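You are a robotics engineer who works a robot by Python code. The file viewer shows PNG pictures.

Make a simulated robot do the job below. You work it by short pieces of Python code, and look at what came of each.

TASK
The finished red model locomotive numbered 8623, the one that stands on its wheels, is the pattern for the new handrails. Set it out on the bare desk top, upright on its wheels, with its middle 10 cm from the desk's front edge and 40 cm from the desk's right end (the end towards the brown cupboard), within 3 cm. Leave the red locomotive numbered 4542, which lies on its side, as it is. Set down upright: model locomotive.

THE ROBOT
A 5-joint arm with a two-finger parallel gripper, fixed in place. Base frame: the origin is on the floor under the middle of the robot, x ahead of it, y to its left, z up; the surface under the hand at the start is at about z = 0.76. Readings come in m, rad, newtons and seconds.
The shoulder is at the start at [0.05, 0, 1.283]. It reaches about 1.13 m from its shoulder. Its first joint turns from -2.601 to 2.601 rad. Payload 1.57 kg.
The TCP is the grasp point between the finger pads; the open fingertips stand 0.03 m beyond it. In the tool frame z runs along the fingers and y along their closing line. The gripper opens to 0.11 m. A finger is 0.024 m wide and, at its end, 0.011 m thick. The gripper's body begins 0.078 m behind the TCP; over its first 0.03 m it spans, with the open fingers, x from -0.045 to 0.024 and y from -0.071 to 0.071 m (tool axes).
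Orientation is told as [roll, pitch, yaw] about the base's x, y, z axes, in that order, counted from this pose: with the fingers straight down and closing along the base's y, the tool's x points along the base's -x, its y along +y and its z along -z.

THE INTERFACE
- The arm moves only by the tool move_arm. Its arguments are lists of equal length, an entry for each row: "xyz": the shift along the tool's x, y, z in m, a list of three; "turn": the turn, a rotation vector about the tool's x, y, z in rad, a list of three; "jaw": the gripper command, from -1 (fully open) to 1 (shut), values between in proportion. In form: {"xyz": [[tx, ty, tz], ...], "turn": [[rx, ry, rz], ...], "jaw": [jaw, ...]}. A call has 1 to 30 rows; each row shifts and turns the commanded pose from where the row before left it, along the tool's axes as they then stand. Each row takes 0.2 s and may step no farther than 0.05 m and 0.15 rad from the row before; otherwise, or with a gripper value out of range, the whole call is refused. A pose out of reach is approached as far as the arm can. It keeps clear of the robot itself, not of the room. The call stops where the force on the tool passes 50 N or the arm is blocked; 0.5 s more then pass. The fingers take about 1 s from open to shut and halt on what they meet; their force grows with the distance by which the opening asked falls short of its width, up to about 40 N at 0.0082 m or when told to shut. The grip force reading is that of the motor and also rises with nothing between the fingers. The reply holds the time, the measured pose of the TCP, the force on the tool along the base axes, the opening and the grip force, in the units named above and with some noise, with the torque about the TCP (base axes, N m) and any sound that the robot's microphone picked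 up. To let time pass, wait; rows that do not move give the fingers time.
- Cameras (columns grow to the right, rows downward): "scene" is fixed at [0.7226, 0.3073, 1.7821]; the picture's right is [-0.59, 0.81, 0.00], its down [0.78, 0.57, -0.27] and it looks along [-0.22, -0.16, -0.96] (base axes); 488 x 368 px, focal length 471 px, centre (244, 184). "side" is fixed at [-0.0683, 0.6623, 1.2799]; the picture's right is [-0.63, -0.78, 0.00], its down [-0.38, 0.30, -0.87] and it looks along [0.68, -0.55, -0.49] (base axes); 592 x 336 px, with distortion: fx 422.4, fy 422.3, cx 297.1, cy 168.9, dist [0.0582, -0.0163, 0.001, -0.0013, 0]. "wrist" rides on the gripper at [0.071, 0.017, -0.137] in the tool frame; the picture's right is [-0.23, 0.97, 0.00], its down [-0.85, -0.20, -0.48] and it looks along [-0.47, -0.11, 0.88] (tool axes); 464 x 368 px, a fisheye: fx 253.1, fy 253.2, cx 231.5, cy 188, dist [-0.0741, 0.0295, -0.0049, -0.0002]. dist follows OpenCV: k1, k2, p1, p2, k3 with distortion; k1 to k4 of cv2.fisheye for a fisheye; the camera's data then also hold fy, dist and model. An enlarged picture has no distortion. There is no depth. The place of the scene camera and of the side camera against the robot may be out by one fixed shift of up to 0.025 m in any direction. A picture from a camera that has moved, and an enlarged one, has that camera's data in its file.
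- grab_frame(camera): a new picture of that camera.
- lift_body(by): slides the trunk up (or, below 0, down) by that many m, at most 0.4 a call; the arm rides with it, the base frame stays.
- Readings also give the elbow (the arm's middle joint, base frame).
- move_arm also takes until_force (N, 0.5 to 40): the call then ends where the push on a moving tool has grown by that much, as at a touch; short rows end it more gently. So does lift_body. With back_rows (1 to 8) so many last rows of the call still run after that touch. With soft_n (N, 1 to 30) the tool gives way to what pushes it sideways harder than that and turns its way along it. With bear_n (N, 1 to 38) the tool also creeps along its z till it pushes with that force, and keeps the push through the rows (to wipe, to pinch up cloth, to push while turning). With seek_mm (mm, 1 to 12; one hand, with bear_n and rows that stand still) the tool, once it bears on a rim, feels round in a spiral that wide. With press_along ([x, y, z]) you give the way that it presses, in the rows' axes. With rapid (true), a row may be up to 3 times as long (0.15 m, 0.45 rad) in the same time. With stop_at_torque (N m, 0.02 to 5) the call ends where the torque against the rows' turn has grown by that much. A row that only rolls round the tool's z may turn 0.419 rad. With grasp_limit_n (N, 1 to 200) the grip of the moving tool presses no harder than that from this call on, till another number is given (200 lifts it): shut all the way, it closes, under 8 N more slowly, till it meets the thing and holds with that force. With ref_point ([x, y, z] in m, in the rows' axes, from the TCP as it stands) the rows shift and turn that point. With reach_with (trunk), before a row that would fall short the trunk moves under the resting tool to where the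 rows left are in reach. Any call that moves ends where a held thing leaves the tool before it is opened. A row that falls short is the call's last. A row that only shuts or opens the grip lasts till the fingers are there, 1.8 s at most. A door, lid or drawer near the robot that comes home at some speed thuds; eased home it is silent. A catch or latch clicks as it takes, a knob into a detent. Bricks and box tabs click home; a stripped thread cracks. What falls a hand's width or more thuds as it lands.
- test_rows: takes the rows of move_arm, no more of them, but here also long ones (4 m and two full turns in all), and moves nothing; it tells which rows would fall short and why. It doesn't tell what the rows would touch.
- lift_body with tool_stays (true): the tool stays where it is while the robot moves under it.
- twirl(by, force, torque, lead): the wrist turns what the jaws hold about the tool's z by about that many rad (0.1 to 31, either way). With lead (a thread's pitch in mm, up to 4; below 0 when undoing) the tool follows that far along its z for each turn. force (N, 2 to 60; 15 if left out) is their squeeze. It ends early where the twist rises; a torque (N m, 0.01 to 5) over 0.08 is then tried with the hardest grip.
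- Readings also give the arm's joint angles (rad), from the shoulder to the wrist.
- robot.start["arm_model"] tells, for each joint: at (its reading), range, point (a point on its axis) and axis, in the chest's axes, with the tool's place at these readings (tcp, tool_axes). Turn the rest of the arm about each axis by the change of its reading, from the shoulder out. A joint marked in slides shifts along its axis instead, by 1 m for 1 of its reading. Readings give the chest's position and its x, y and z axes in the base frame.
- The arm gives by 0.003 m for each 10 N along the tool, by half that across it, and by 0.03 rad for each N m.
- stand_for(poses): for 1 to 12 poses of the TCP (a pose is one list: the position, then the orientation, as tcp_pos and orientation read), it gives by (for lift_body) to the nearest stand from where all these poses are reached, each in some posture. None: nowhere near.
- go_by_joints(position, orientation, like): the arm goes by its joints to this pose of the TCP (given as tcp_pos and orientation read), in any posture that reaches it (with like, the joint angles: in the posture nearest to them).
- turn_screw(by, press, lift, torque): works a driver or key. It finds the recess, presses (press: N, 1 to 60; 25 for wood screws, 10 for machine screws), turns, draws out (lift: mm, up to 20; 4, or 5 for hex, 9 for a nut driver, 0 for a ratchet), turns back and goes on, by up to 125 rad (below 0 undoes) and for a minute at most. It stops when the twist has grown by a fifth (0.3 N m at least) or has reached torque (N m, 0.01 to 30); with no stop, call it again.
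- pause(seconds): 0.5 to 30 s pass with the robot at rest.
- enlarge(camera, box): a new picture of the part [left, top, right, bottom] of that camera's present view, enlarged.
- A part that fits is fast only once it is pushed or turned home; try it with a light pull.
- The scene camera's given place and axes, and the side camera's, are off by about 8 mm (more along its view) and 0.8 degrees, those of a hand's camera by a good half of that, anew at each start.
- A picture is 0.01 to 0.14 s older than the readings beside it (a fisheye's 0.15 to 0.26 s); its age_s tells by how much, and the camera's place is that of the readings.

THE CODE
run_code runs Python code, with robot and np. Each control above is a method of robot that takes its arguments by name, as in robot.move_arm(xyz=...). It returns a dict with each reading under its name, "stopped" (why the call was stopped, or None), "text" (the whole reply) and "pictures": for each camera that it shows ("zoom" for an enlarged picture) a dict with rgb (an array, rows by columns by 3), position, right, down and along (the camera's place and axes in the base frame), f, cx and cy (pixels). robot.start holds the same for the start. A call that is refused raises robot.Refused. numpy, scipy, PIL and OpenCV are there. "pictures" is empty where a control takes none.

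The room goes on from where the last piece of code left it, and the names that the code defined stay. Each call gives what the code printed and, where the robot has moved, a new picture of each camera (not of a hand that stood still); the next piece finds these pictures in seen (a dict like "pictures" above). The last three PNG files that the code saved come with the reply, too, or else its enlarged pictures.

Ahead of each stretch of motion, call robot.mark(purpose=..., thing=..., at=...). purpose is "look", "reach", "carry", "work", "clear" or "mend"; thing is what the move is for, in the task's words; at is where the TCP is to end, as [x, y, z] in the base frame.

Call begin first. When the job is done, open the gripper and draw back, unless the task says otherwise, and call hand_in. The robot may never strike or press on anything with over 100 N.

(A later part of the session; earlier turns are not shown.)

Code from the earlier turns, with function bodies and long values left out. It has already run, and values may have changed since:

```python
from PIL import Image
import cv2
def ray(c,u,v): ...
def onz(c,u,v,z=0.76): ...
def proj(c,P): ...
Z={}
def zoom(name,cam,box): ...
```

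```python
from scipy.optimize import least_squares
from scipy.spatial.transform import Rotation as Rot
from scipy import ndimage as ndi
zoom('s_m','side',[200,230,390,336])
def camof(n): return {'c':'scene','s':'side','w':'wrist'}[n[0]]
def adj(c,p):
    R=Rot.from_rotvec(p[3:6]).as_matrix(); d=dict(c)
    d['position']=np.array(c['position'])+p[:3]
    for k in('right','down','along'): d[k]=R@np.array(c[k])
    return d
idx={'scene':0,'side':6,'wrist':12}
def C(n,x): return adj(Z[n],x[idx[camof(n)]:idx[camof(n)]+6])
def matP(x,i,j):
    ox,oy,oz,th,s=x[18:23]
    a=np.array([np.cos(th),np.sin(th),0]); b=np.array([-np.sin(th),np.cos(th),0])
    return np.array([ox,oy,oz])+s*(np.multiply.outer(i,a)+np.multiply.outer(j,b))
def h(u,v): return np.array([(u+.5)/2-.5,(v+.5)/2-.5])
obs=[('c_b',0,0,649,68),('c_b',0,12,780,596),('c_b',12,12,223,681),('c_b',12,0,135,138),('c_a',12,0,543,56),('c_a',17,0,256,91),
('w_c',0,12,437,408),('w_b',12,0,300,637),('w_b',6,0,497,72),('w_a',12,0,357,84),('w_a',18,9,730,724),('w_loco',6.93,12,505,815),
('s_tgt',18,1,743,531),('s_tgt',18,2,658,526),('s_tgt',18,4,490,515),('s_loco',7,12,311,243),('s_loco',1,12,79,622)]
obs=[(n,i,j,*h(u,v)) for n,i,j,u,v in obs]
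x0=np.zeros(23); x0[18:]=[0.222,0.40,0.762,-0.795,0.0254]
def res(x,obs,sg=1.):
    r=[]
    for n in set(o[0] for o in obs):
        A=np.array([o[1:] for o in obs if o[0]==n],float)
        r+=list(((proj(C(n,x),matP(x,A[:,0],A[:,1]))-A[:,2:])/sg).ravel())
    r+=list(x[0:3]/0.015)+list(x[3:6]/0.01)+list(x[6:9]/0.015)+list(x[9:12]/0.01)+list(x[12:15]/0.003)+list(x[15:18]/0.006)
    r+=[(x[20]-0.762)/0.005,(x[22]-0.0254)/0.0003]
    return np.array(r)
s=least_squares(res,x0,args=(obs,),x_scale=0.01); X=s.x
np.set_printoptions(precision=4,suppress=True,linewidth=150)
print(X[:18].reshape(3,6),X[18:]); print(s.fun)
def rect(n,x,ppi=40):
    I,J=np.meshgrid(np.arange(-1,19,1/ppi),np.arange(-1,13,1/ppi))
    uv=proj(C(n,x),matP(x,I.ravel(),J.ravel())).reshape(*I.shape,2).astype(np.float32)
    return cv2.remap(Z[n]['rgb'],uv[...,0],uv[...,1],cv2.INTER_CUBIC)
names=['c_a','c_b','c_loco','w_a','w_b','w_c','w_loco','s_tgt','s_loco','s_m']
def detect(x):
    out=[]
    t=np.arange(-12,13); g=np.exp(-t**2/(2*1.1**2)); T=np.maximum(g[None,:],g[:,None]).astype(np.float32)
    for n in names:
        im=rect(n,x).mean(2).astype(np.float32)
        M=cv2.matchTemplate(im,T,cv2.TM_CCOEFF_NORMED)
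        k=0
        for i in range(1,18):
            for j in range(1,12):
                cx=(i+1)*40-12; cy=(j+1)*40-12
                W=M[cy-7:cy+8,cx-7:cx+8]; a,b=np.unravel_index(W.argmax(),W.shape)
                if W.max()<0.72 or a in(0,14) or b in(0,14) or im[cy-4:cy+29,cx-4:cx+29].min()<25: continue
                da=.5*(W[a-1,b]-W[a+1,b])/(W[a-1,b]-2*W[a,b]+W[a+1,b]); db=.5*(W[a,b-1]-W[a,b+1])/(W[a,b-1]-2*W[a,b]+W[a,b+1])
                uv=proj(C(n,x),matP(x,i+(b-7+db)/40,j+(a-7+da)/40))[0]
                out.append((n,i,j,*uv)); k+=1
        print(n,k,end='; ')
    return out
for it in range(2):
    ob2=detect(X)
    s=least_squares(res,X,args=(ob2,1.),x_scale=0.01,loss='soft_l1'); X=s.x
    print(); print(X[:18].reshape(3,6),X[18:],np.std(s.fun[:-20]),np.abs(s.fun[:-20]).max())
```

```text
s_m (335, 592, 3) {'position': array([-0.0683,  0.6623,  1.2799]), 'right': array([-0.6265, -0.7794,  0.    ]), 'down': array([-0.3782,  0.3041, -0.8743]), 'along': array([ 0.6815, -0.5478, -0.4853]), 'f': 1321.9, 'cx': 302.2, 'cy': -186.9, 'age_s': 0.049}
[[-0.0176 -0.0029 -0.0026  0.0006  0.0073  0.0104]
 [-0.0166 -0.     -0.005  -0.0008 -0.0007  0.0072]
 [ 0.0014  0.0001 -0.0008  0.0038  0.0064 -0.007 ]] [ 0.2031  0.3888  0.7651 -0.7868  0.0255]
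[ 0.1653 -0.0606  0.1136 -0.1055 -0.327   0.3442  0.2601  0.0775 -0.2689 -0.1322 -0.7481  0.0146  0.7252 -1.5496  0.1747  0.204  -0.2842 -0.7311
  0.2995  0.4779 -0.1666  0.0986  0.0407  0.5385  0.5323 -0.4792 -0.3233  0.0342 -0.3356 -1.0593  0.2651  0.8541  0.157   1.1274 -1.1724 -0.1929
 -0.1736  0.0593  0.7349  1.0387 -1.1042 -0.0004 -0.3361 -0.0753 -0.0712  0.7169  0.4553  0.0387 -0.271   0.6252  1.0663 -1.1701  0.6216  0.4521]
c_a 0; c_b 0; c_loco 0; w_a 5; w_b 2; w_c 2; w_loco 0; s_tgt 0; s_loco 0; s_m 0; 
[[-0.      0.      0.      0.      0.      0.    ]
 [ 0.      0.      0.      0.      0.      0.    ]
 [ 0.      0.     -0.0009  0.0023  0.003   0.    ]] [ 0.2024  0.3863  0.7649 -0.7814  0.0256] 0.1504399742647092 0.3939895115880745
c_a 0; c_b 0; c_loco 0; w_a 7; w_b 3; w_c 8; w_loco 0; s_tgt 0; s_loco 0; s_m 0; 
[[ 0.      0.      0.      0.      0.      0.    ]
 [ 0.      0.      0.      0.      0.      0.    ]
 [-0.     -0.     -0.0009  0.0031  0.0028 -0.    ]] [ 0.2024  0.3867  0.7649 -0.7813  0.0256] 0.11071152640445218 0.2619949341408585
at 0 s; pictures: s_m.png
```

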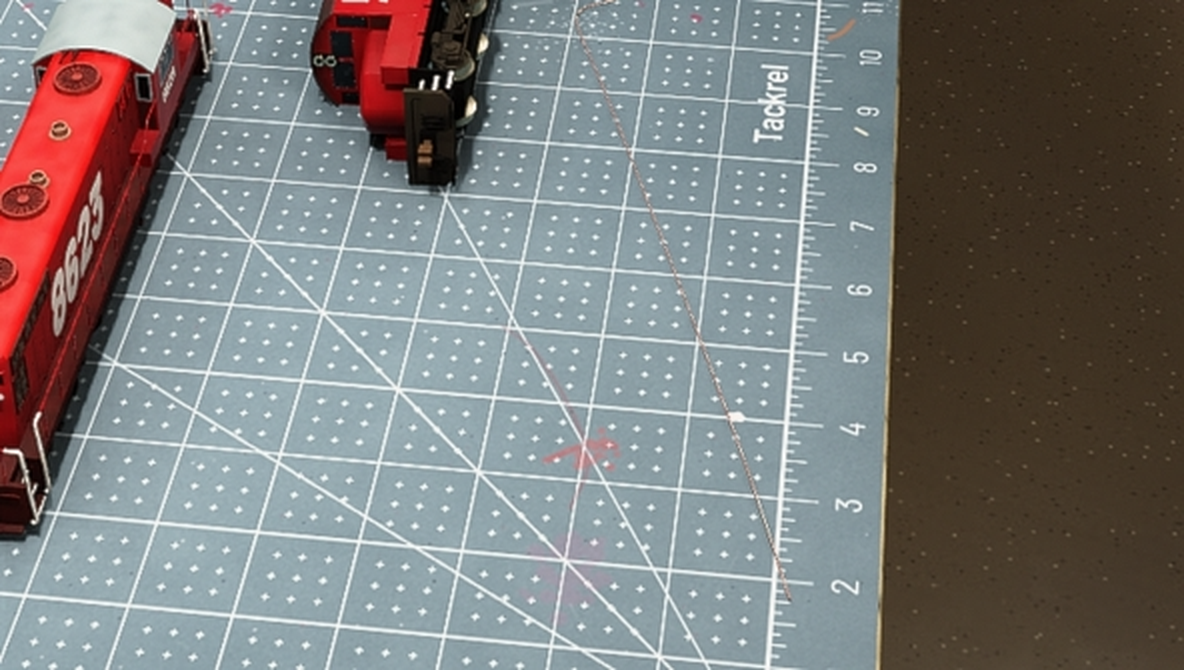

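```python
X=least_squares(res,x0,args=(obs,),x_scale=0.01).x
def detect(x,names=names):
    out=[]
    t=np.arange(-7,8); g=np.exp(-t**2/(2*0.9**2)); T=np.maximum(g[None,:],g[:,None]).astype(np.float32)
    for n in names:
        im=rect(n,x).mean(2).astype(np.float32)
        M=cv2.matchTemplate(im,T,cv2.TM_CCOEFF_NORMED)
        k=0
        for i in range(1,18):
            for j in range(1,12):
                cx=(i+1)*40-7; cy=(j+1)*40-7
                W=M[cy-5:cy+6,cx-5:cx+6]; a,b=np.unravel_index(W.argmax(),W.shape)
                if W.max()<0.72 or a in(0,10) or b in(0,10) or im[cy-2:cy+17,cx-2:cx+17].min()<25: continue
                da=.5*(W[a-1,b]-W[a+1,b])/(W[a-1,b]-2*W[a,b]+W[a+1,b]); db=.5*(W[a,b-1]-W[a,b+1])/(W[a,b-1]-2*W[a,b]+W[a,b+1])
                uv=proj(C(n,x),matP(x,i+(b-5+db)/40,j+(a-5+da)/40))[0]
                out.append((n,i,j,*uv)); k+=1
        print(n,k,end='; ')
    return out
for it in range(2):
    ob2=detect(X)
    s=least_squares(res,X,args=(ob2,0.5),x_scale=0.01); X=s.x
    print(); print(X[:18].reshape(3,6),X[18:],np.std(s.fun[:-20])*.5,np.abs(s.fun[:-20]).max()*.5)
def tri(L,x=None):
    x=X if x is None else x
    A=np.zeros((3,3)); b=np.zeros(3); R=[]
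    for n,u,v in L:
        o,d=ray(C(n,x),*h(u,v)); M=np.eye(3)-np.outer(d,d); A+=M; b+=M@o; R.append((M,o))
    P=np.linalg.solve(A,b); return P,np.array([np.linalg.norm(M@(P-o)) for M,o in R])
def G(n,u,v,z): return onz(C(n,X),*h(u,v),z)
def tomat(P):
    th=X[21]; d=np.array(P)-X[18:21]
    return np.array([d[0]*np.cos(th)+d[1]*np.sin(th),-d[0]*np.sin(th)+d[1]*np.cos(th),d[2]])
for nm,L in dict(fan1=[('c_loco',823,298),('s_loco',506,405),('w_loco',572,156)],fan2=[('c_loco',761,308),('s_loco',523,366),('w_loco',529,229)],
  fan3=[('c_loco',646,326),('s_loco',553,298),('w_loco',455,350)],fan4=[('c_loco',435,360),('s_loco',604,183),('w_loco',331,552)],
  wire1=[('c_tgt',761,151),('s_tgt',808,422),('w_a',195,613)],wire2=[('c_tgt',766,198),('s_tgt',730,419),('w_a',254,640)],wire1b=[('c_tgt',463,191),('s_tgt',827,220),('w_a',110,852)],
  spot=[('c_tgt',211,306),('s_end',660,375)],spk=[('c_tgt',406,324),('s_end',603,481)]).items():
    P,e=tri(L); print(nm,P,tomat(P),e)
zd=X[20]-0.002
for nm,(n,u,v) in dict(corner=('s_end',877,128),end1=('s_end',270,107),end2=('s_f',345,497),fr1=('s_end',860,660),fr2=('s_tgt',917,480),fr3=('s_m',877,660),fr4=('c_tgt',0,187),fr5=('c_tgt',838,75),
   w2b=('c_tgt',462,241),hamh=('c_tgt',305,494),hame=('c_tgt',690,473),cup=('c_tgt',108,515),pl=('c_tgt',852,356)).items():
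    P=G(n,u,v,zd); print(nm,P,tomat(P))
# fingertips check
tcp=np.array(robot.start['tcp_pos'])
for sy in(1,-1):
  for sx in(1,-1):
    P=tcp+[sx*0.012,sy*0.055,-0.03]; print(sx,sy,proj(C('s_f',X),P)[0]*2+.5,proj(C('w_a',X),P)[0]*2+.5,proj(C('c_a',X),P)[0]*2+.5)
```

```text
c_a 34; c_b 39; c_loco 21; w_a 42; w_b 38; w_c 30; w_loco 42; s_tgt 12; s_loco 68; s_m 47; 
[[-0.0208  0.003  -0.0009 -0.0056  0.0047  0.0097]
 [-0.0185 -0.0004 -0.0031  0.0012 -0.0018  0.0063]
 [ 0.0016 -0.0001 -0.001   0.0039  0.0072 -0.0068]] [ 0.203   0.3888  0.7654 -0.7883  0.0255] 0.1216829033228013 0.44045119513138786
c_a 45; c_b 47; c_loco 26; w_a 44; w_b 39; w_c 30; w_loco 42; s_tgt 12; s_loco 72; s_m 50; 
[[-0.0201  0.0029 -0.001  -0.0054  0.0051  0.0097]
 [-0.0182 -0.0003 -0.0032  0.0011 -0.0018  0.0063]
 [ 0.0015 -0.0001 -0.001   0.0041  0.0068 -0.0068]] [ 0.2031  0.3888  0.7653 -0.7883  0.0255] 0.1099964578672857 0.5054796027214365
fan1 [0.3905 0.4828 0.8158] [0.0655 0.1991 0.0505] [0.0003 0.0002 0.0002]
fan2 [0.4012 0.4725 0.8156] [0.0804 0.1995 0.0503] [0.0002 0.0002 0.0001]
fan3 [0.4206 0.4535 0.8156] [0.1075 0.1998 0.0502] [0.0001 0.0002 0.0001]
fan4 [0.4564 0.4183 0.8157] [0.1577 0.2004 0.0504] [0.0004 0.0003 0.0001]
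wire1 [0.5848 0.0182 0.7646] [ 0.532   0.0093 -0.0007] [0.0005 0.0003 0.0006]
wire2 [0.6023 0.0357 0.7642] [ 0.5319  0.0341 -0.0012] [0.0003 0.0003 0.0005]
wire1b [ 0.69   -0.0878  0.7645] [ 0.6814  0.0092 -0.0008] [0.     0.0003 0.0003]
spot [ 0.8083 -0.149   0.764 ] [ 0.8081  0.05   -0.0013] [0. 0.]
spk [ 0.7554 -0.0705  0.7615] [ 0.7152  0.0678 -0.0039] [0.0042 0.0042]
corner [ 0.9555 -0.4055  0.7633] [ 1.0939 -0.0265 -0.002 ]
end1 [ 1.1441 -0.2155  0.7633] [ 1.092   0.2412 -0.002 ]
end2 [1.3769 0.0139 0.7633] [ 1.0934  0.568  -0.002 ]
fr1 [ 0.6006 -0.0485  0.7633] [ 0.5904 -0.0265 -0.002 ]
fr2 [0.5376 0.0156 0.7633] [ 0.5005 -0.026  -0.002 ]
fr3 [0.2077 0.3483 0.7633] [ 0.032  -0.0253 -0.002 ]
fr4 [ 0.8274 -0.2758  0.7633] [ 0.9115 -0.026  -0.002 ]
fr5 [0.5302 0.0245 0.7633] [ 0.489 -0.025 -0.002]
w2b [ 0.7096 -0.0717  0.7633] [ 0.6837  0.0345 -0.002 ]
hamh [ 0.8484 -0.0497  0.7633] [ 0.766   0.1484 -0.002 ]
hame [0.7298 0.0924 0.7633] [ 0.5816  0.1645 -0.002 ]
cup [ 0.9124 -0.1188  0.7633] [ 0.8601  0.1451 -0.002 ]
pl [0.6386 0.1197 0.7633] [ 0.4979  0.1191 -0.002 ]
1 1 [393.8095 613.8452] [1181.345   584.9921] [848.2008 495.3562]
-1 1 [431.3629 636.7795] [1168.211  449.495] [889.9793 434.8788]
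1 -1 [697.5946 537.7356] [569.6838 717.4047] [567.3109 291.9577]
-1 -1 [738.7522 557.2421] [520.2265 598.8111] [610.0076 234.2506]
at 0 s; pictures: none, as the robot has not moved
```

```python
zoom('w_f','wrist',[110,100,350,240])
zoom('s_f2','side',[185,60,285,120])
zoom('c_f','scene',[260,180,370,270])
```

```text
w_f (464, 464, 3) {'position': array([0.4658, 0.3296, 1.1831]), 'right': array([0.2273, 0.9738, 0.0006]), 'down': array([ 0.8546, -0.1998,  0.4793]), 'along': array([ 0.4668, -0.1084, -0.8776]), 'f': 418.6, 'cx': 235.3, 'cy': 268.5, 'age_s': 0.222}
s_f2 (335, 592, 3) {'position': array([-0.0683,  0.6623,  1.2799]), 'right': array([-0.6265, -0.7794,  0.    ]), 'down': array([-0.3782,  0.3041, -0.8743]), 'along': array([ 0.6815, -0.5478, -0.4853]), 'f': 2357.9, 'cx': 640.6, 'cy': 606.1, 'age_s': 0.049}
c_f (368, 488, 3) {'position': array([0.7226, 0.3073, 1.7821]), 'right': array([-0.5904,  0.8071,  0.    ]), 'down': array([ 0.7776,  0.5688, -0.2679]), 'along': array([-0.2162, -0.1581, -0.9635]), 'f': 1926.1, 'cx': -46.3, 'cy': 16.4, 'age_s': 0.091}
at 0 s; pictures: w_f.png, s_f2.png, c_f.png
```

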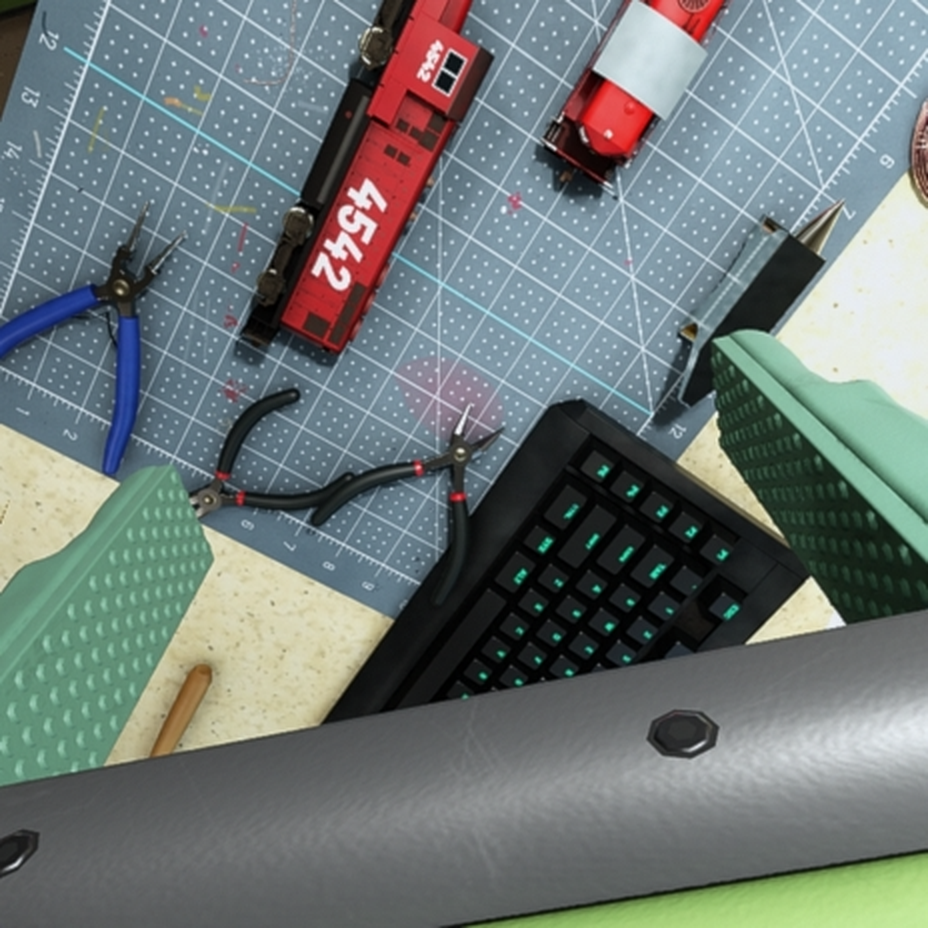

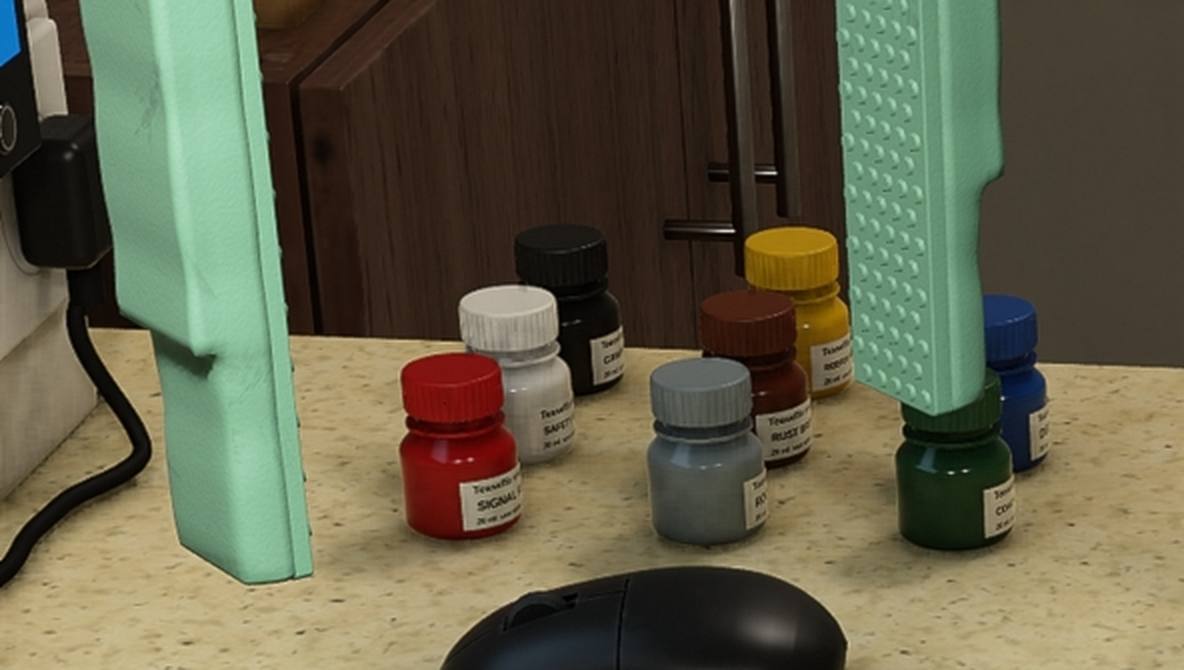

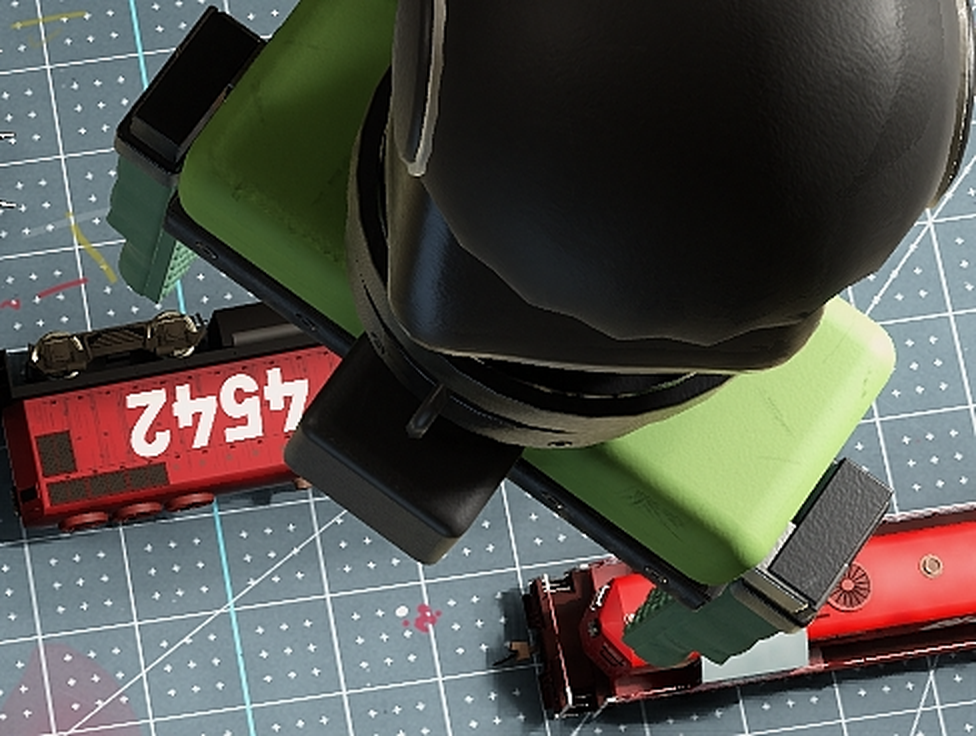

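```python
fo=[('s_f2',-1,-1,936,415),('w_f',-1,-1,174,466),('s_f2',1,-1,858,381),('w_f',1,-1,213,560),('c_f',1,-1,160,304),
    ('s_f2',-1,1,313,574),('w_f',-1,1,713,340),('w_f',1,1,720,443),('c_f',1,1,623,642)]
def res2(x):
    r=list(res(x[:23],ob2,0.4))
    r[-8:-5]=list(x[12:15]/0.005); r[-2]=(x[20]-0.762)/0.01
    for n,sx,sy,u,v in fo:
        P=tcp+[sx*x[23],sy*x[24],-x[25]]
        r+=list((proj(C(n,x),P)[0]-h(u,v))/1.0)
    r+=[(x[23]-0.0115)/0.002,(x[24]-0.055)/0.002,(x[25]-0.03)/0.001]
    return np.array(r)
s=least_squares(res2,np.r_[X[:23],0.012,0.055,0.03],x_scale=0.01); X=s.x
print(X[:18].reshape(3,6),X[18:]); print(s.fun[-21:])
F={}
for nm,L in dict(fan1=[('c_loco',823,298),('s_loco',506,405),('w_loco',572,156)],fan2=[('c_loco',761,308),('s_loco',523,366),('w_loco',529,229)],
  fan3=[('c_loco',646,326),('s_loco',553,298),('w_loco',455,350)],fan4=[('c_loco',435,360),('s_loco',604,183),('w_loco',331,552)],
  horn=[('s_loco',653,71),('w_loco',213,745)],cabFR=[('s_loco',675,180),('w_loco',248,562)],cabBR=[('s_loco',563,171),('w_loco',347,630),('c_loco',392,448)],
  wire1=[('c_tgt',761,151),('s_tgt',808,422),('w_a',195,613)],wire2=[('c_tgt',766,198),('s_tgt',730,419),('w_a',254,640)],
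  spot=[('c_tgt',211,306),('s_end',660,375)]).items():
    P,e=tri(L); F[nm]=P; print(nm,P,tomat(P),e)
zd=X[20]-0.0015
for nm,(n,u,v) in dict(corner=('s_end',877,128),end1=('s_end',270,107),end2=('s_f',345,497),fr1=('s_end',860,660),fr4=('c_tgt',0,187),fr5=('c_tgt',838,75),
   w2b=('c_tgt',462,241),hamh=('c_tgt',305,494),hame=('c_tgt',690,473),cup=('c_tgt',108,515),stain=('c_tgt',168,345),stain2=('c_tgt',150,365)).items():
    P=G(n,u,v,zd); print(nm,P,tomat(P))
# ortho views of loco at deck height
def ortho(n,z,a0,a1,b0,b1,k=4000):
    A,B=np.meshgrid(np.arange(a0,a1,1/k),np.arange(b1,b0,-1/k))
    P=matP(X,A.ravel()/X[22],B.ravel()/X[22]); P[:,2]+=z
    uv=proj(C(n,X),P).reshape(*A.shape,2).astype(np.float32)
    im=cv2.remap(Z[n]['rgb'],uv[...,0],uv[...,1],cv2.INTER_CUBIC).copy()
    for a in np.arange(np.ceil(a0*50)/50,a1,0.02):
        x=int((a-a0)*k); cv2.line(im,(x,0),(x,15),(255,255,0),1); cv2.putText(im,'%.2f'%a,(x-15,28),0,0.4,(255,255,0))
    for b in np.arange(np.ceil(b0*100)/100,b1,0.01):
        y=int((b1-b)*k); cv2.line(im,(0,y),(15,y),(255,255,0),1); cv2.putText(im,'%.2f'%b,(17,y+4),0,0.4,(255,255,0))
    return im
Image.fromarray(np.vstack([ortho(n,0.018,0,0.28,0.16,0.24) for n in('c_loco','w_loco','s_loco')])).save('o.png')
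zoom('s_l2','side',[185,235,235,300])
```

```text
[[-0.0172  0.0054 -0.0061 -0.0026  0.003   0.0091]
 [-0.0123  0.0053 -0.0081  0.001  -0.0017  0.006 ]
 [ 0.0068  0.0054 -0.0059  0.0044  0.0066 -0.0071]] [ 0.2087  0.3945  0.7608 -0.7886  0.0255  0.0113  0.0563  0.0297]
[-0.5208  0.3081 -0.6404 -0.2326 -0.7636 -0.7324  0.1594 -1.5717 -1.0128 -0.2837 -0.6142  0.6348 -1.0339  0.1506  1.05    1.2523  0.1877 -1.2413
 -0.0838  0.6543 -0.3104]
fan1 [0.3959 0.4883 0.8113] [0.0654 0.1989 0.0504] [0.0002 0.0001 0.0002]
fan2 [0.4066 0.478  0.8111] [0.0803 0.1993 0.0503] [0.0001 0.0002 0.0001]
fan3 [0.426 0.459 0.811] [0.1074 0.1996 0.0502] [0.0001 0.0001 0.0001]
fan4 [0.4617 0.4238 0.8112] [0.1576 0.2002 0.0503] [0.0003 0.0002 0.0001]
horn [0.501  0.385  0.8116] [0.2127 0.2007 0.0507] [0. 0.]
cabFR [0.4584 0.4026 0.8039] [0.1702 0.1829 0.0431] [0.0002 0.0002]
cabBR [0.4821 0.4276 0.8045] [0.1693 0.2173 0.0437] [0.0006 0.0009 0.001 ]
wire1 [0.5899 0.0241 0.7602] [ 0.5314  0.0094 -0.0006] [0.0006 0.0004 0.0006]
wire2 [0.6074 0.0416 0.7597] [ 0.5314  0.0341 -0.0011] [0.0003 0.0003 0.0005]
spot [ 0.8129 -0.1428  0.7597] [ 0.807   0.05   -0.0012] [0. 0.]
corner [ 0.9594 -0.3986  0.7593] [ 1.0917 -0.0265 -0.0015]
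end1 [ 1.1476 -0.2088  0.7593] [ 1.0897  0.2408 -0.0015]
end2 [1.3798 0.0202 0.7593] [ 1.091   0.567  -0.0015]
fr1 [ 0.6051 -0.042   0.7593] [ 0.5891 -0.0265 -0.0015]
fr4 [ 0.8319 -0.269   0.7593] [ 0.9099 -0.0256 -0.0015]
fr5 [0.5355 0.0306 0.7593] [ 0.4885 -0.0246 -0.0015]
w2b [ 0.7145 -0.0655  0.7593] [ 0.6828  0.0346 -0.0015]
hamh [ 0.8531 -0.0437  0.7593] [ 0.7651  0.1483 -0.0015]
hame [0.7348 0.0982 0.7593] [ 0.581   0.1644 -0.0015]
cup [ 0.9169 -0.1127  0.7593] [ 0.859   0.1449 -0.0015]
stain [ 0.8398 -0.1465  0.7593] [ 0.8286  0.0664 -0.0015]
stain2 [ 0.8522 -0.1467  0.7593] [ 0.8375  0.0751 -0.0015]
s_l2 (335, 592, 3) {'position': array([-0.0683,  0.6623,  1.2799]), 'right': array([-0.6265, -0.7794,  0.    ]), 'down': array([-0.3782,  0.3041, -0.8743]), 'along': array([ 0.6815, -0.5478, -0.4853]), 'f': 2192.9, 'cx': 744.7, 'cy': -341.0, 'age_s': 0.049}
at 0 s; pictures: o.png, s_l2.png
```

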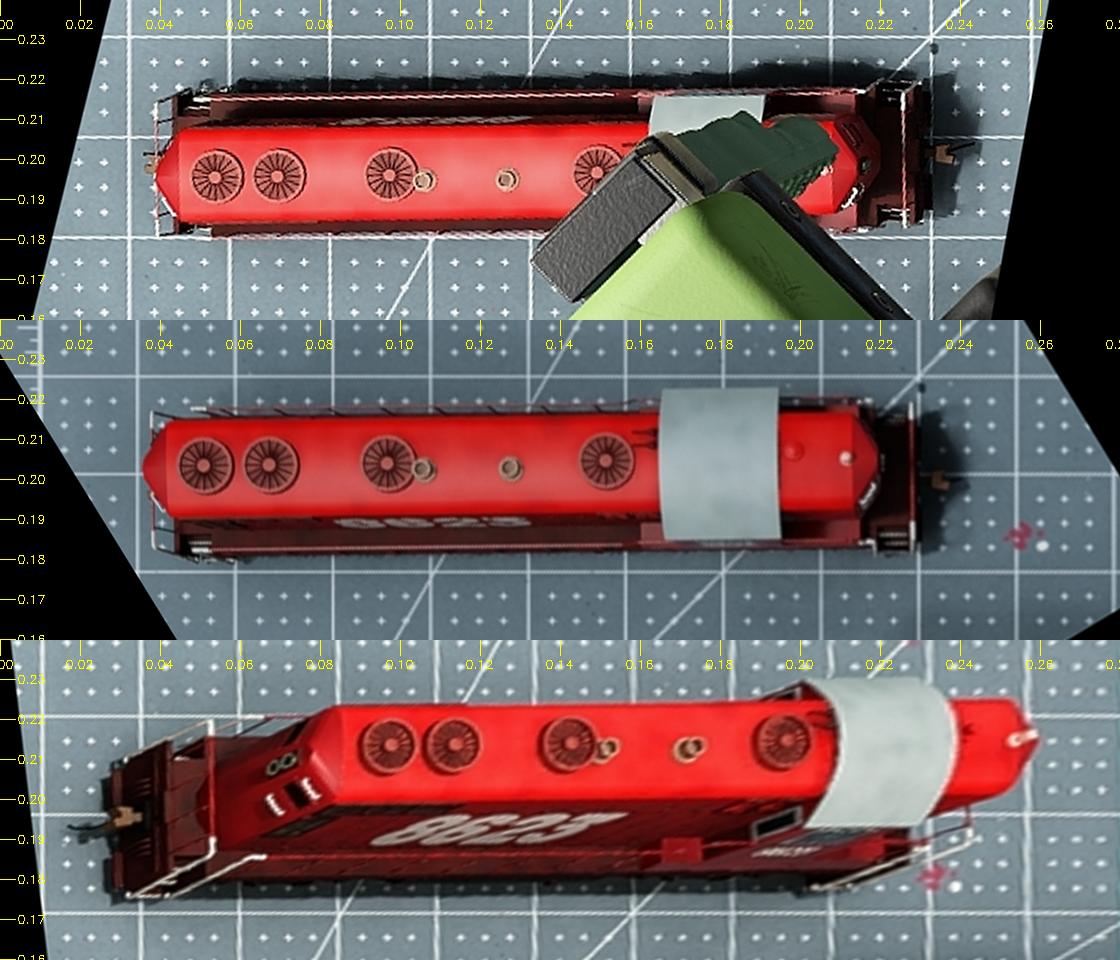

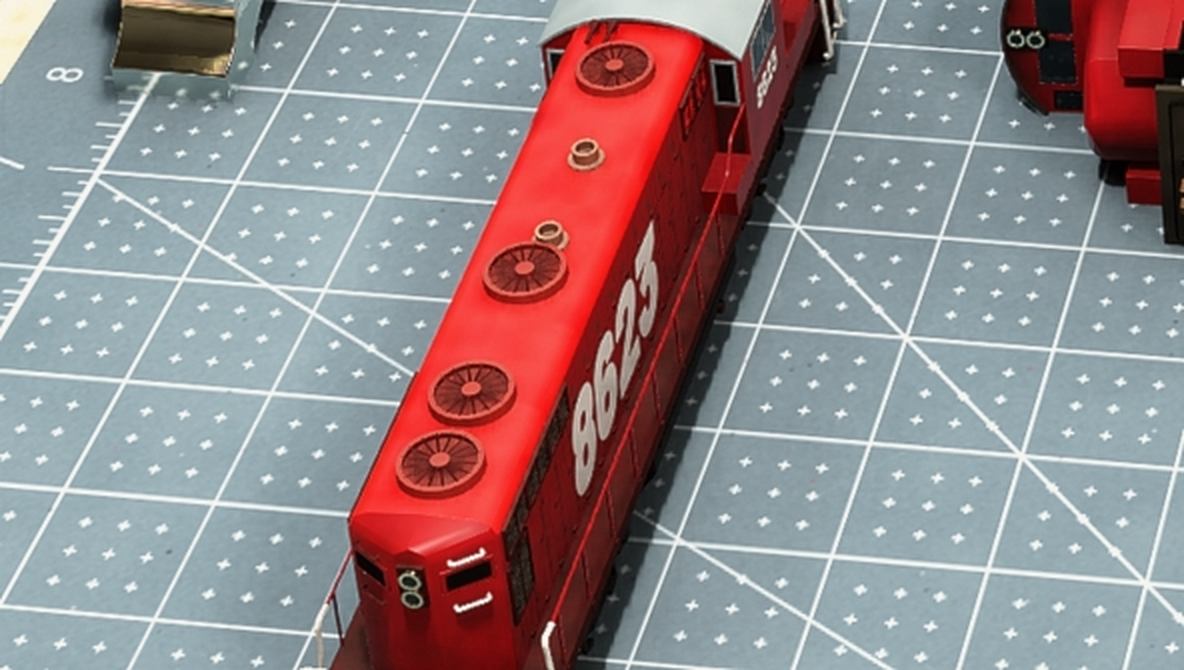

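```python
th=X[21]; av=np.array([np.cos(th),np.sin(th),0]); bv=np.array([-np.sin(th),np.cos(th),0])
def W(a,b,z=0): return X[18:21]+a*av+b*bv+[0,0,z]
def onb(n,u,v,b):
    o,d=ray(C(n,X),*h(u,v)); t=((W(0,b)-o)@bv)/(d@bv); return tomat(o+t*d)
for nm,u,v,b in[('rail',600,510,.1823),('rail',660,357,.1828),('rail',718,210,.183),('railup',742,105,.183),('white',550,625,.182),('deck',712,275,.183),('hoodedge',500,535,.1877),('hoodedge',700,50,.189)]:
    print(nm,onb('s_l2',u,v,b))
R0=np.diag([-1.,1,-1])
def Rof(o): return Rot.from_euler('xyz',o).as_matrix()@R0
yawg=th+0.0125
Pg=W(0.136,0.1999); Pt=W(1.091-0.40,-0.026+0.10)
print(Pg,Pt,yawg)
print(robot.stand_for(poses=[[Pg[0],Pg[1],0.824,0,0,yawg],[Pt[0],Pt[1],0.822,0,0,th]])['text'])
for dz in(0,0.02,0.04,0.06,0.1):
    d=R0.T@(np.array([Pg[0],Pg[1],tcp[2]-dz])-tcp)
    print(dz,robot.test_rows(xyz=[d.tolist()],turn=[[0,0,-yawg]],jaw=[0])['text'])
```

```text
rail [0.0825 0.1823 0.0255]
rail [0.1168 0.1828 0.0253]
rail [0.152  0.183  0.0257]
railup [0.1697 0.183  0.0337]
white [0.0569 0.182  0.0273]
deck [0.1456 0.183  0.0172]
hoodedge [0.057  0.1877 0.0445]
hoodedge [0.1689 0.189  0.0455]
[0.4463 0.4389 0.7608] [ 0.7482 -0.0435  0.7608] -0.776101125174824
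by: None
0 every row is in reach
0.02 would fall short: row 1 (row 1: the arm can't take that pose from this posture; short by 0.138 m and 0.681 rad; no clear posture reaches the last pose from here; with reach_with the robot looks for a place from which the rows are in reach)
0.04 would fall short: row 1 (row 1: the arm can't take that pose from this posture; short by 0.151 m and 0.733 rad; no clear posture reaches the last pose from here; with reach_with the robot looks for a place from which the rows are in reach)
0.06 would fall short: row 1 (row 1: the arm can't take that pose from this posture; short by 0.162 m and 0.75 rad; no clear posture reaches the last pose from here; with reach_with the robot looks for a place from which the rows are in reach)
0.1 would fall short: row 1 (row 1: the arm can't take that pose from this posture; short by 0.181 m and 0.768 rad; the last pose is in reach with the trunk moved by -0.1 m; with reach_with the robot looks for a place from which the rows are in reach)
at 0 s; pictures: scene, wrist, side
```

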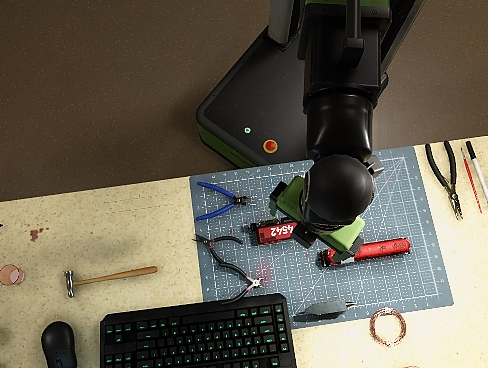

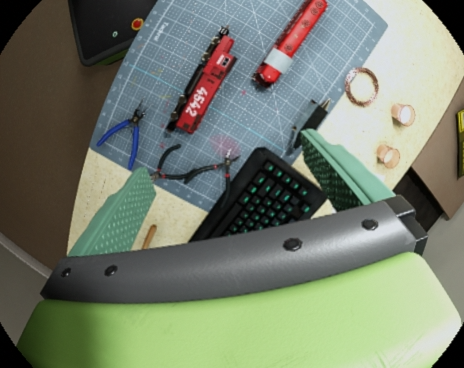

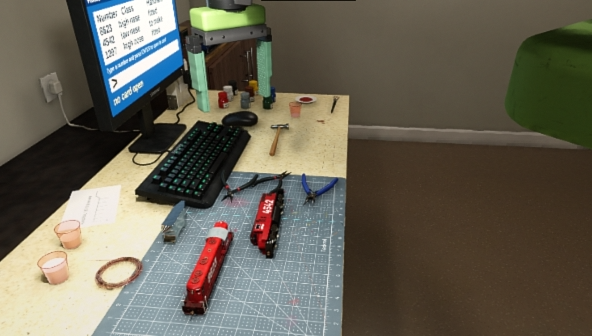

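```python
cmdP=tcp.copy(); cmdR=Rof(robot.start['orientation'])
def rows(P,yaw,j0,j1,n):
    global cmdP,cmdR
    R1=Rof([0,0,yaw]); rv=Rot.from_matrix(cmdR.T@R1).as_rotvec()
    t=np.linspace(0,1,n+1); sN=t*t*(3-2*t) if n>2 else t
    xyz=[];turn=[];jaw=[];R=cmdR.copy()
    for k in range(n):
        ds=sN[k+1]-sN[k]
        xyz.append((R.T@((P-cmdP)*ds)).tolist()); turn.append((rv*ds).tolist()); jaw.append(float(j0+(j1-j0)*sN[k+1]))
        R=R@Rot.from_rotvec(rv*ds).as_matrix()
    cmdP=np.array(P,float); cmdR=R1
    return dict(xyz=xyz,turn=turn,jaw=jaw)
zg=0.821
robot.mark(purpose="reach",thing="red model locomotive numbered 8623",at=[float(Pg[0]),float(Pg[1]),zg])
r=robot.move_arm(**rows(np.array([Pg[0],Pg[1],tcp[2]]),yawg,-1,0.0,9)); print(r['text'])
if r['stopped'] is None:
    r=robot.lift_body(by=float(0.862-r['tcp_pos'][2])); print(r['text'])
zoom('w_g','wrist',[130,20,330,240])
zoom('s_g','side',[150,200,270,325])
```

```text
t: 2.7
tcp_pos: [0.4478, 0.4393, 1.0447]
orientation: [-0.005, -0.003, -0.777]
force: [0.3, 0.5, 0.0]
moment: [0.0, 0.03, 0.0]
width: 0.0539
grasp_force: 0.1
joint angles: [-0.836, 0.0, 0.0, 0.073, -0.003, -1.574, 1.614]
elbow: [0.3804, 0.3658, 1.284]
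joints allow a turn about the tool's z of: [1.396, -4.538]
trunk travel left (down, up): [-0.778, 0.192]
chest position: [0.0007, -0.0001, 1.282]
chest axes: [[1.0, 0.0, 0.0001], [0.0, 1.0, 0.0], [-0.0001, 0.0, 1.0]]
t: 5.2
tcp_pos: [0.4466, 0.439, 0.861]
orientation: [-0.005, -0.003, -0.777]
force: [-0.3, -0.6, -0.7]
moment: [0.01, -0.01, 0.0]
width: 0.0539
grasp_force: 0.1
joint angles: [-0.836, 0.0, 0.0, 0.073, -0.002, -1.574, 1.614]
elbow: [0.379, 0.3662, 1.1001]
trunk travel left (down, up): [-0.595, 0.375]
chest position: [0.0, -0.0011, 1.099]
chest axes: [[1.0, 0.0, 0.0002], [0.0, 1.0, 0.0], [-0.0002, 0.0, 1.0]]
w_g (464, 464, 3) {'position': array([0.4086, 0.5007, 0.9993]), 'right': array([ 0.8456,  0.5338, -0.0038]), 'down': array([ 0.4697, -0.7406,  0.4805]), 'along': array([ 0.2538, -0.4081, -0.8769]), 'f': 416.3, 'cx': 235.7, 'cy': 370.5, 'age_s': 0.202}
s_g (335, 592, 3) {'position': array([-0.0683,  0.6623,  1.2799]), 'right': array([-0.6265, -0.7794,  0.    ]), 'down': array([-0.3782,  0.3041, -0.8743]), 'along': array([ 0.6815, -0.5478, -0.4853]), 'f': 1139.9, 'cx': 528.8, 'cy': -83.2, 'age_s': 0.062}
at 5 s; pictures: scene, wrist, side, w_g.png, s_g.png
```

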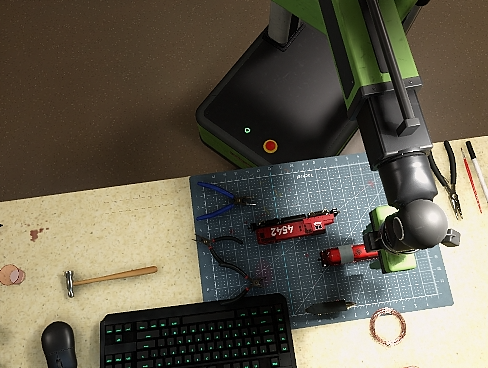

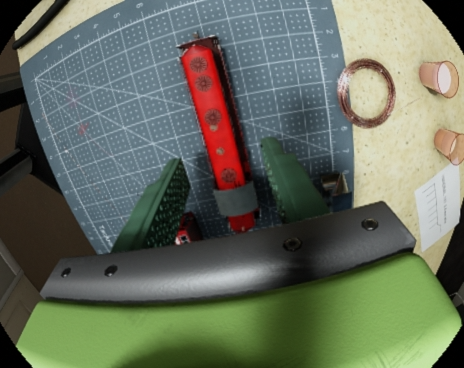

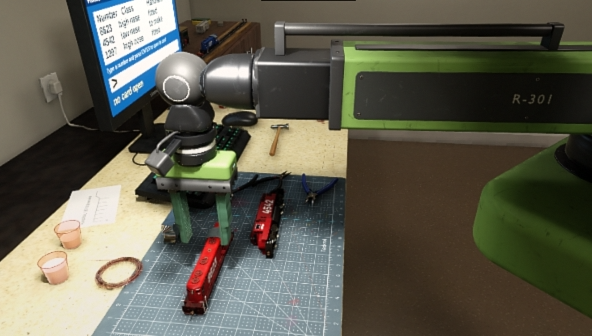

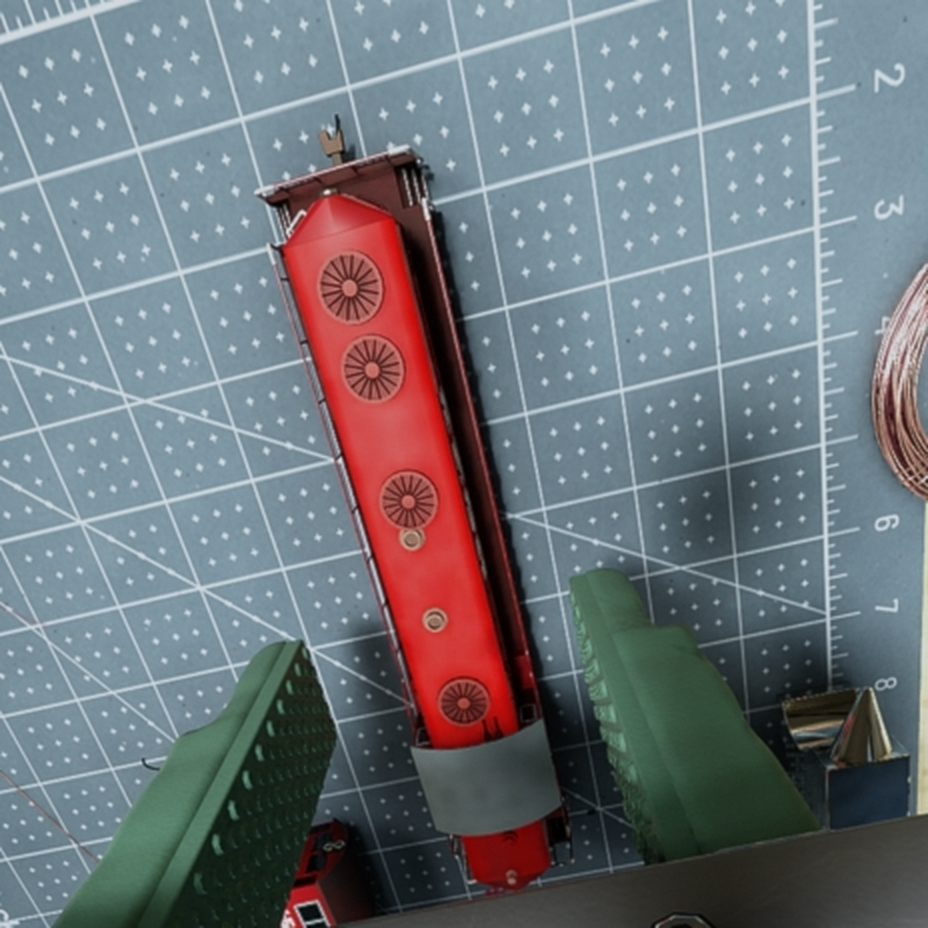

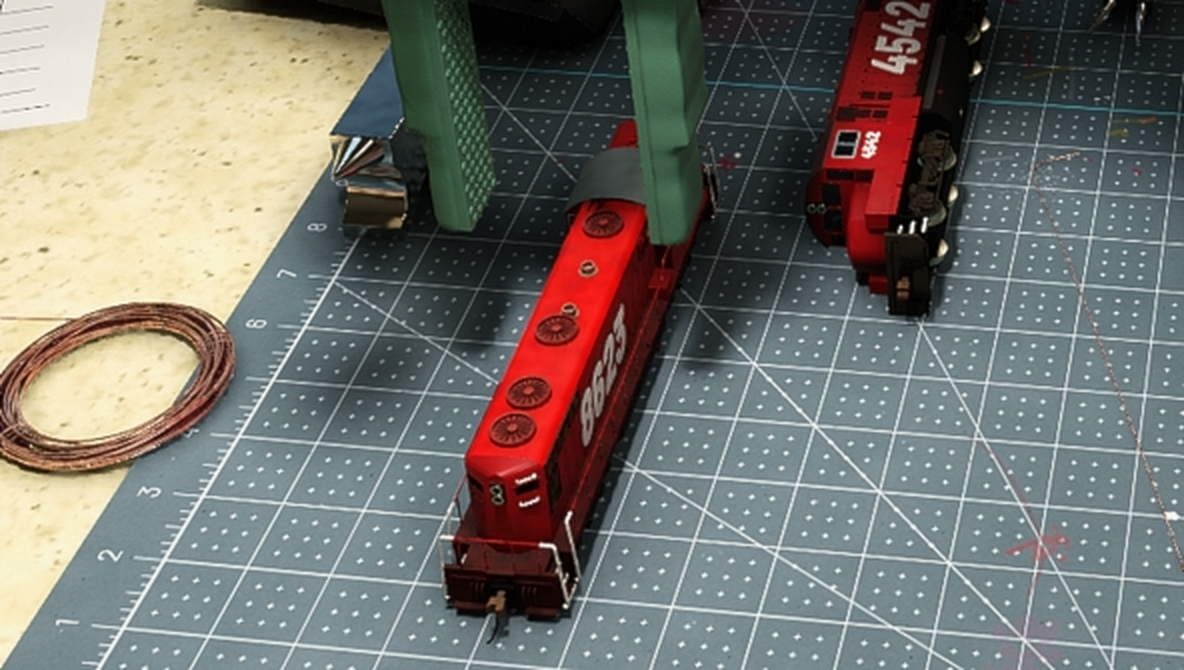

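```python
pts=[(F['fan1'],349,288),(F['fan2'],372,370),(F['fan3'],408,501),(F['fan4'],463,703),(F['horn'],511,879),
(matP(X,2,12),814,96),(matP(X,3,12),818,227),(matP(X,6.93,12),829,613),(matP(X,5,5),80,521),(matP(X,6,6),201,588),(matP(X,5,12),825,444)]
def rr(p): return np.concatenate([proj(adj(Z['w_g'],p),P)[0]-h(u,v) for P,u,v in pts])
s=least_squares(rr,np.zeros(6),x_scale=0.01); print(s.x,s.fun)
Xg=X.copy(); Xg[12:18]=s.x
a_,e=tri([('w_g',302,640),('s_g',650,243)],Xg); print(a_,tomat(a_),e)
b_,e=tri([('w_g',570,580),('s_g',471,231)],Xg); print(b_,tomat(b_),e)
print(tomat((a_+b_)/2), tomat(np.array(r['tcp_pos'])-[0,0,0.03]))
```

```text
[-0.0279  0.0001 -0.0297 -0.0282 -0.2035  0.0963] [  4.0905 -11.6817   1.8235  -5.0325  -2.8062   2.9247 -11.5886   5.0229 -21.03    -1.0222  14.5142  -9.747    3.5364  -3.9374 -26.4673  -2.3072
  19.8759  17.4195  23.146   19.06   -14.1277   0.0663]
[0.4201 0.4301 0.8305] [0.1238 0.1751 0.0697] [0.0021 0.0021]
[0.4495 0.472  0.8392] [0.1148 0.2255 0.0784] [0.0007 0.0007]
[0.1193 0.2003 0.074 ] [0.1361 0.2001 0.0702]
at 5 s; pictures: none, as the robot has not moved
```

```python
pts[8]=(matP(X,4,4),80,521); pts[9]=(matP(X,5,5),201,588)
s=least_squares(rr,np.zeros(6),x_scale=0.01); print(s.x,s.fun)
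Xg=X.copy(); Xg[12:18]=s.x
a_,e=tri([('w_g',302,640),('s_g',650,243)],Xg); print(a_,tomat(a_),e)
b_,e=tri([('w_g',570,580),('s_g',471,231)],Xg); print(b_,tomat(b_),e)
print(tomat((a_+b_)/2), tomat(np.array(r['tcp_pos'])-[0,0,0.03]))
```

```text
[ 0.0085  0.0002 -0.0035  0.0047  0.0025 -0.0076] [-0.2209  0.2949 -0.0638 -0.3393  0.1098  0.0801  0.2866 -0.095   0.0451 -0.1165  0.2744  0.4124  0.0919 -0.4709  0.0455  0.4158  0.3003  0.2898
 -0.5551 -0.2434 -0.3496 -0.2335]
[0.4203 0.4274 0.8314] [0.1258 0.1733 0.0705] [0.0006 0.0006]
[0.4612 0.4669 0.8295] [0.1267 0.2302 0.0687] [0. 0.]
[0.1262 0.2018 0.0696] [0.1361 0.2001 0.0702]
at 5 s; pictures: none, as the robot has not moved
```

```python
r=robot.lift_body(by=-0.0392,until_force=6); print(r['text'])
if r['stopped'] is None:
    r=robot.move_arm(xyz=[[0,-0.0016,0],[0,0,0],[0,0,0]],turn=[[0,0,0]]*3,jaw=[0.3,1,1],grasp_limit_n=18); print(r['text'])
zoom('w_h','wrist',[130,20,330,240])
zoom('s_h','side',[170,230,250,320])
```

```text
t: 8.2
tcp_pos: [0.447, 0.4391, 0.8225]
orientation: [-0.005, -0.003, -0.777]
force: [0.5, -0.2, -0.6]
moment: [0.01, -0.02, -0.01]
width: 0.0539
grasp_force: 0.0
joint angles: [-0.836, 0.0, 0.0, 0.073, -0.003, -1.574, 1.614]
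elbow: [0.3787, 0.3641, 1.0608]
trunk travel left (down, up): [-0.556, 0.414]
chest position: [0.0005, 0.0008, 1.0614]
chest axes: [[1.0, 0.0, 0.0001], [0.0, 1.0, -0.0001], [-0.0001, 0.0001, 1.0]]
t: 10.4
tcp_pos: [0.4463, 0.4379, 0.8237]
orientation: [-0.002, 0.002, -0.779]
force: [0.0, -0.1, -0.4]
mean force: [0.16, 0.33, 0.64]
moment: [0.08, 0.09, 0.02]
width: 0.0224
grasp_force: 15.2
joint angles: [-0.834, 0.0, 0.0, 0.072, 0.002, -1.573, 1.613]
elbow: [0.3796, 0.3609, 1.0623]
joints allow a turn about the tool's z of: [1.396, -4.538]
trunk travel left (down, up): [-0.556, 0.414]
chest position: [0.0005, 0.0007, 1.0615]
chest axes: [[1.0, 0.0, 0.0001], [0.0, 1.0, 0.0], [-0.0001, 0.0, 1.0]]
w_h (464, 464, 3) {'position': array([0.4093, 0.4991, 0.9616]), 'right': array([ 0.8455,  0.534 , -0.0029]), 'down': array([ 0.4706, -0.7426,  0.4766]), 'along': array([ 0.2524, -0.4043, -0.8791]), 'f': 416.3, 'cx': 235.7, 'cy': 370.5, 'age_s': 0.225}
s_h (335, 592, 3) {'position': array([-0.0683,  0.6623,  1.2799]), 'right': array([-0.6265, -0.7794,  0.    ]), 'down': array([-0.3782,  0.3041, -0.8743]), 'along': array([ 0.6815, -0.5478, -0.4853]), 'f': 1586.2, 'cx': 620.4, 'cy': -227.9, 'age_s': 0.086}
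at 10 s; pictures: scene, wrist, side, w_h.png, s_h.png
```

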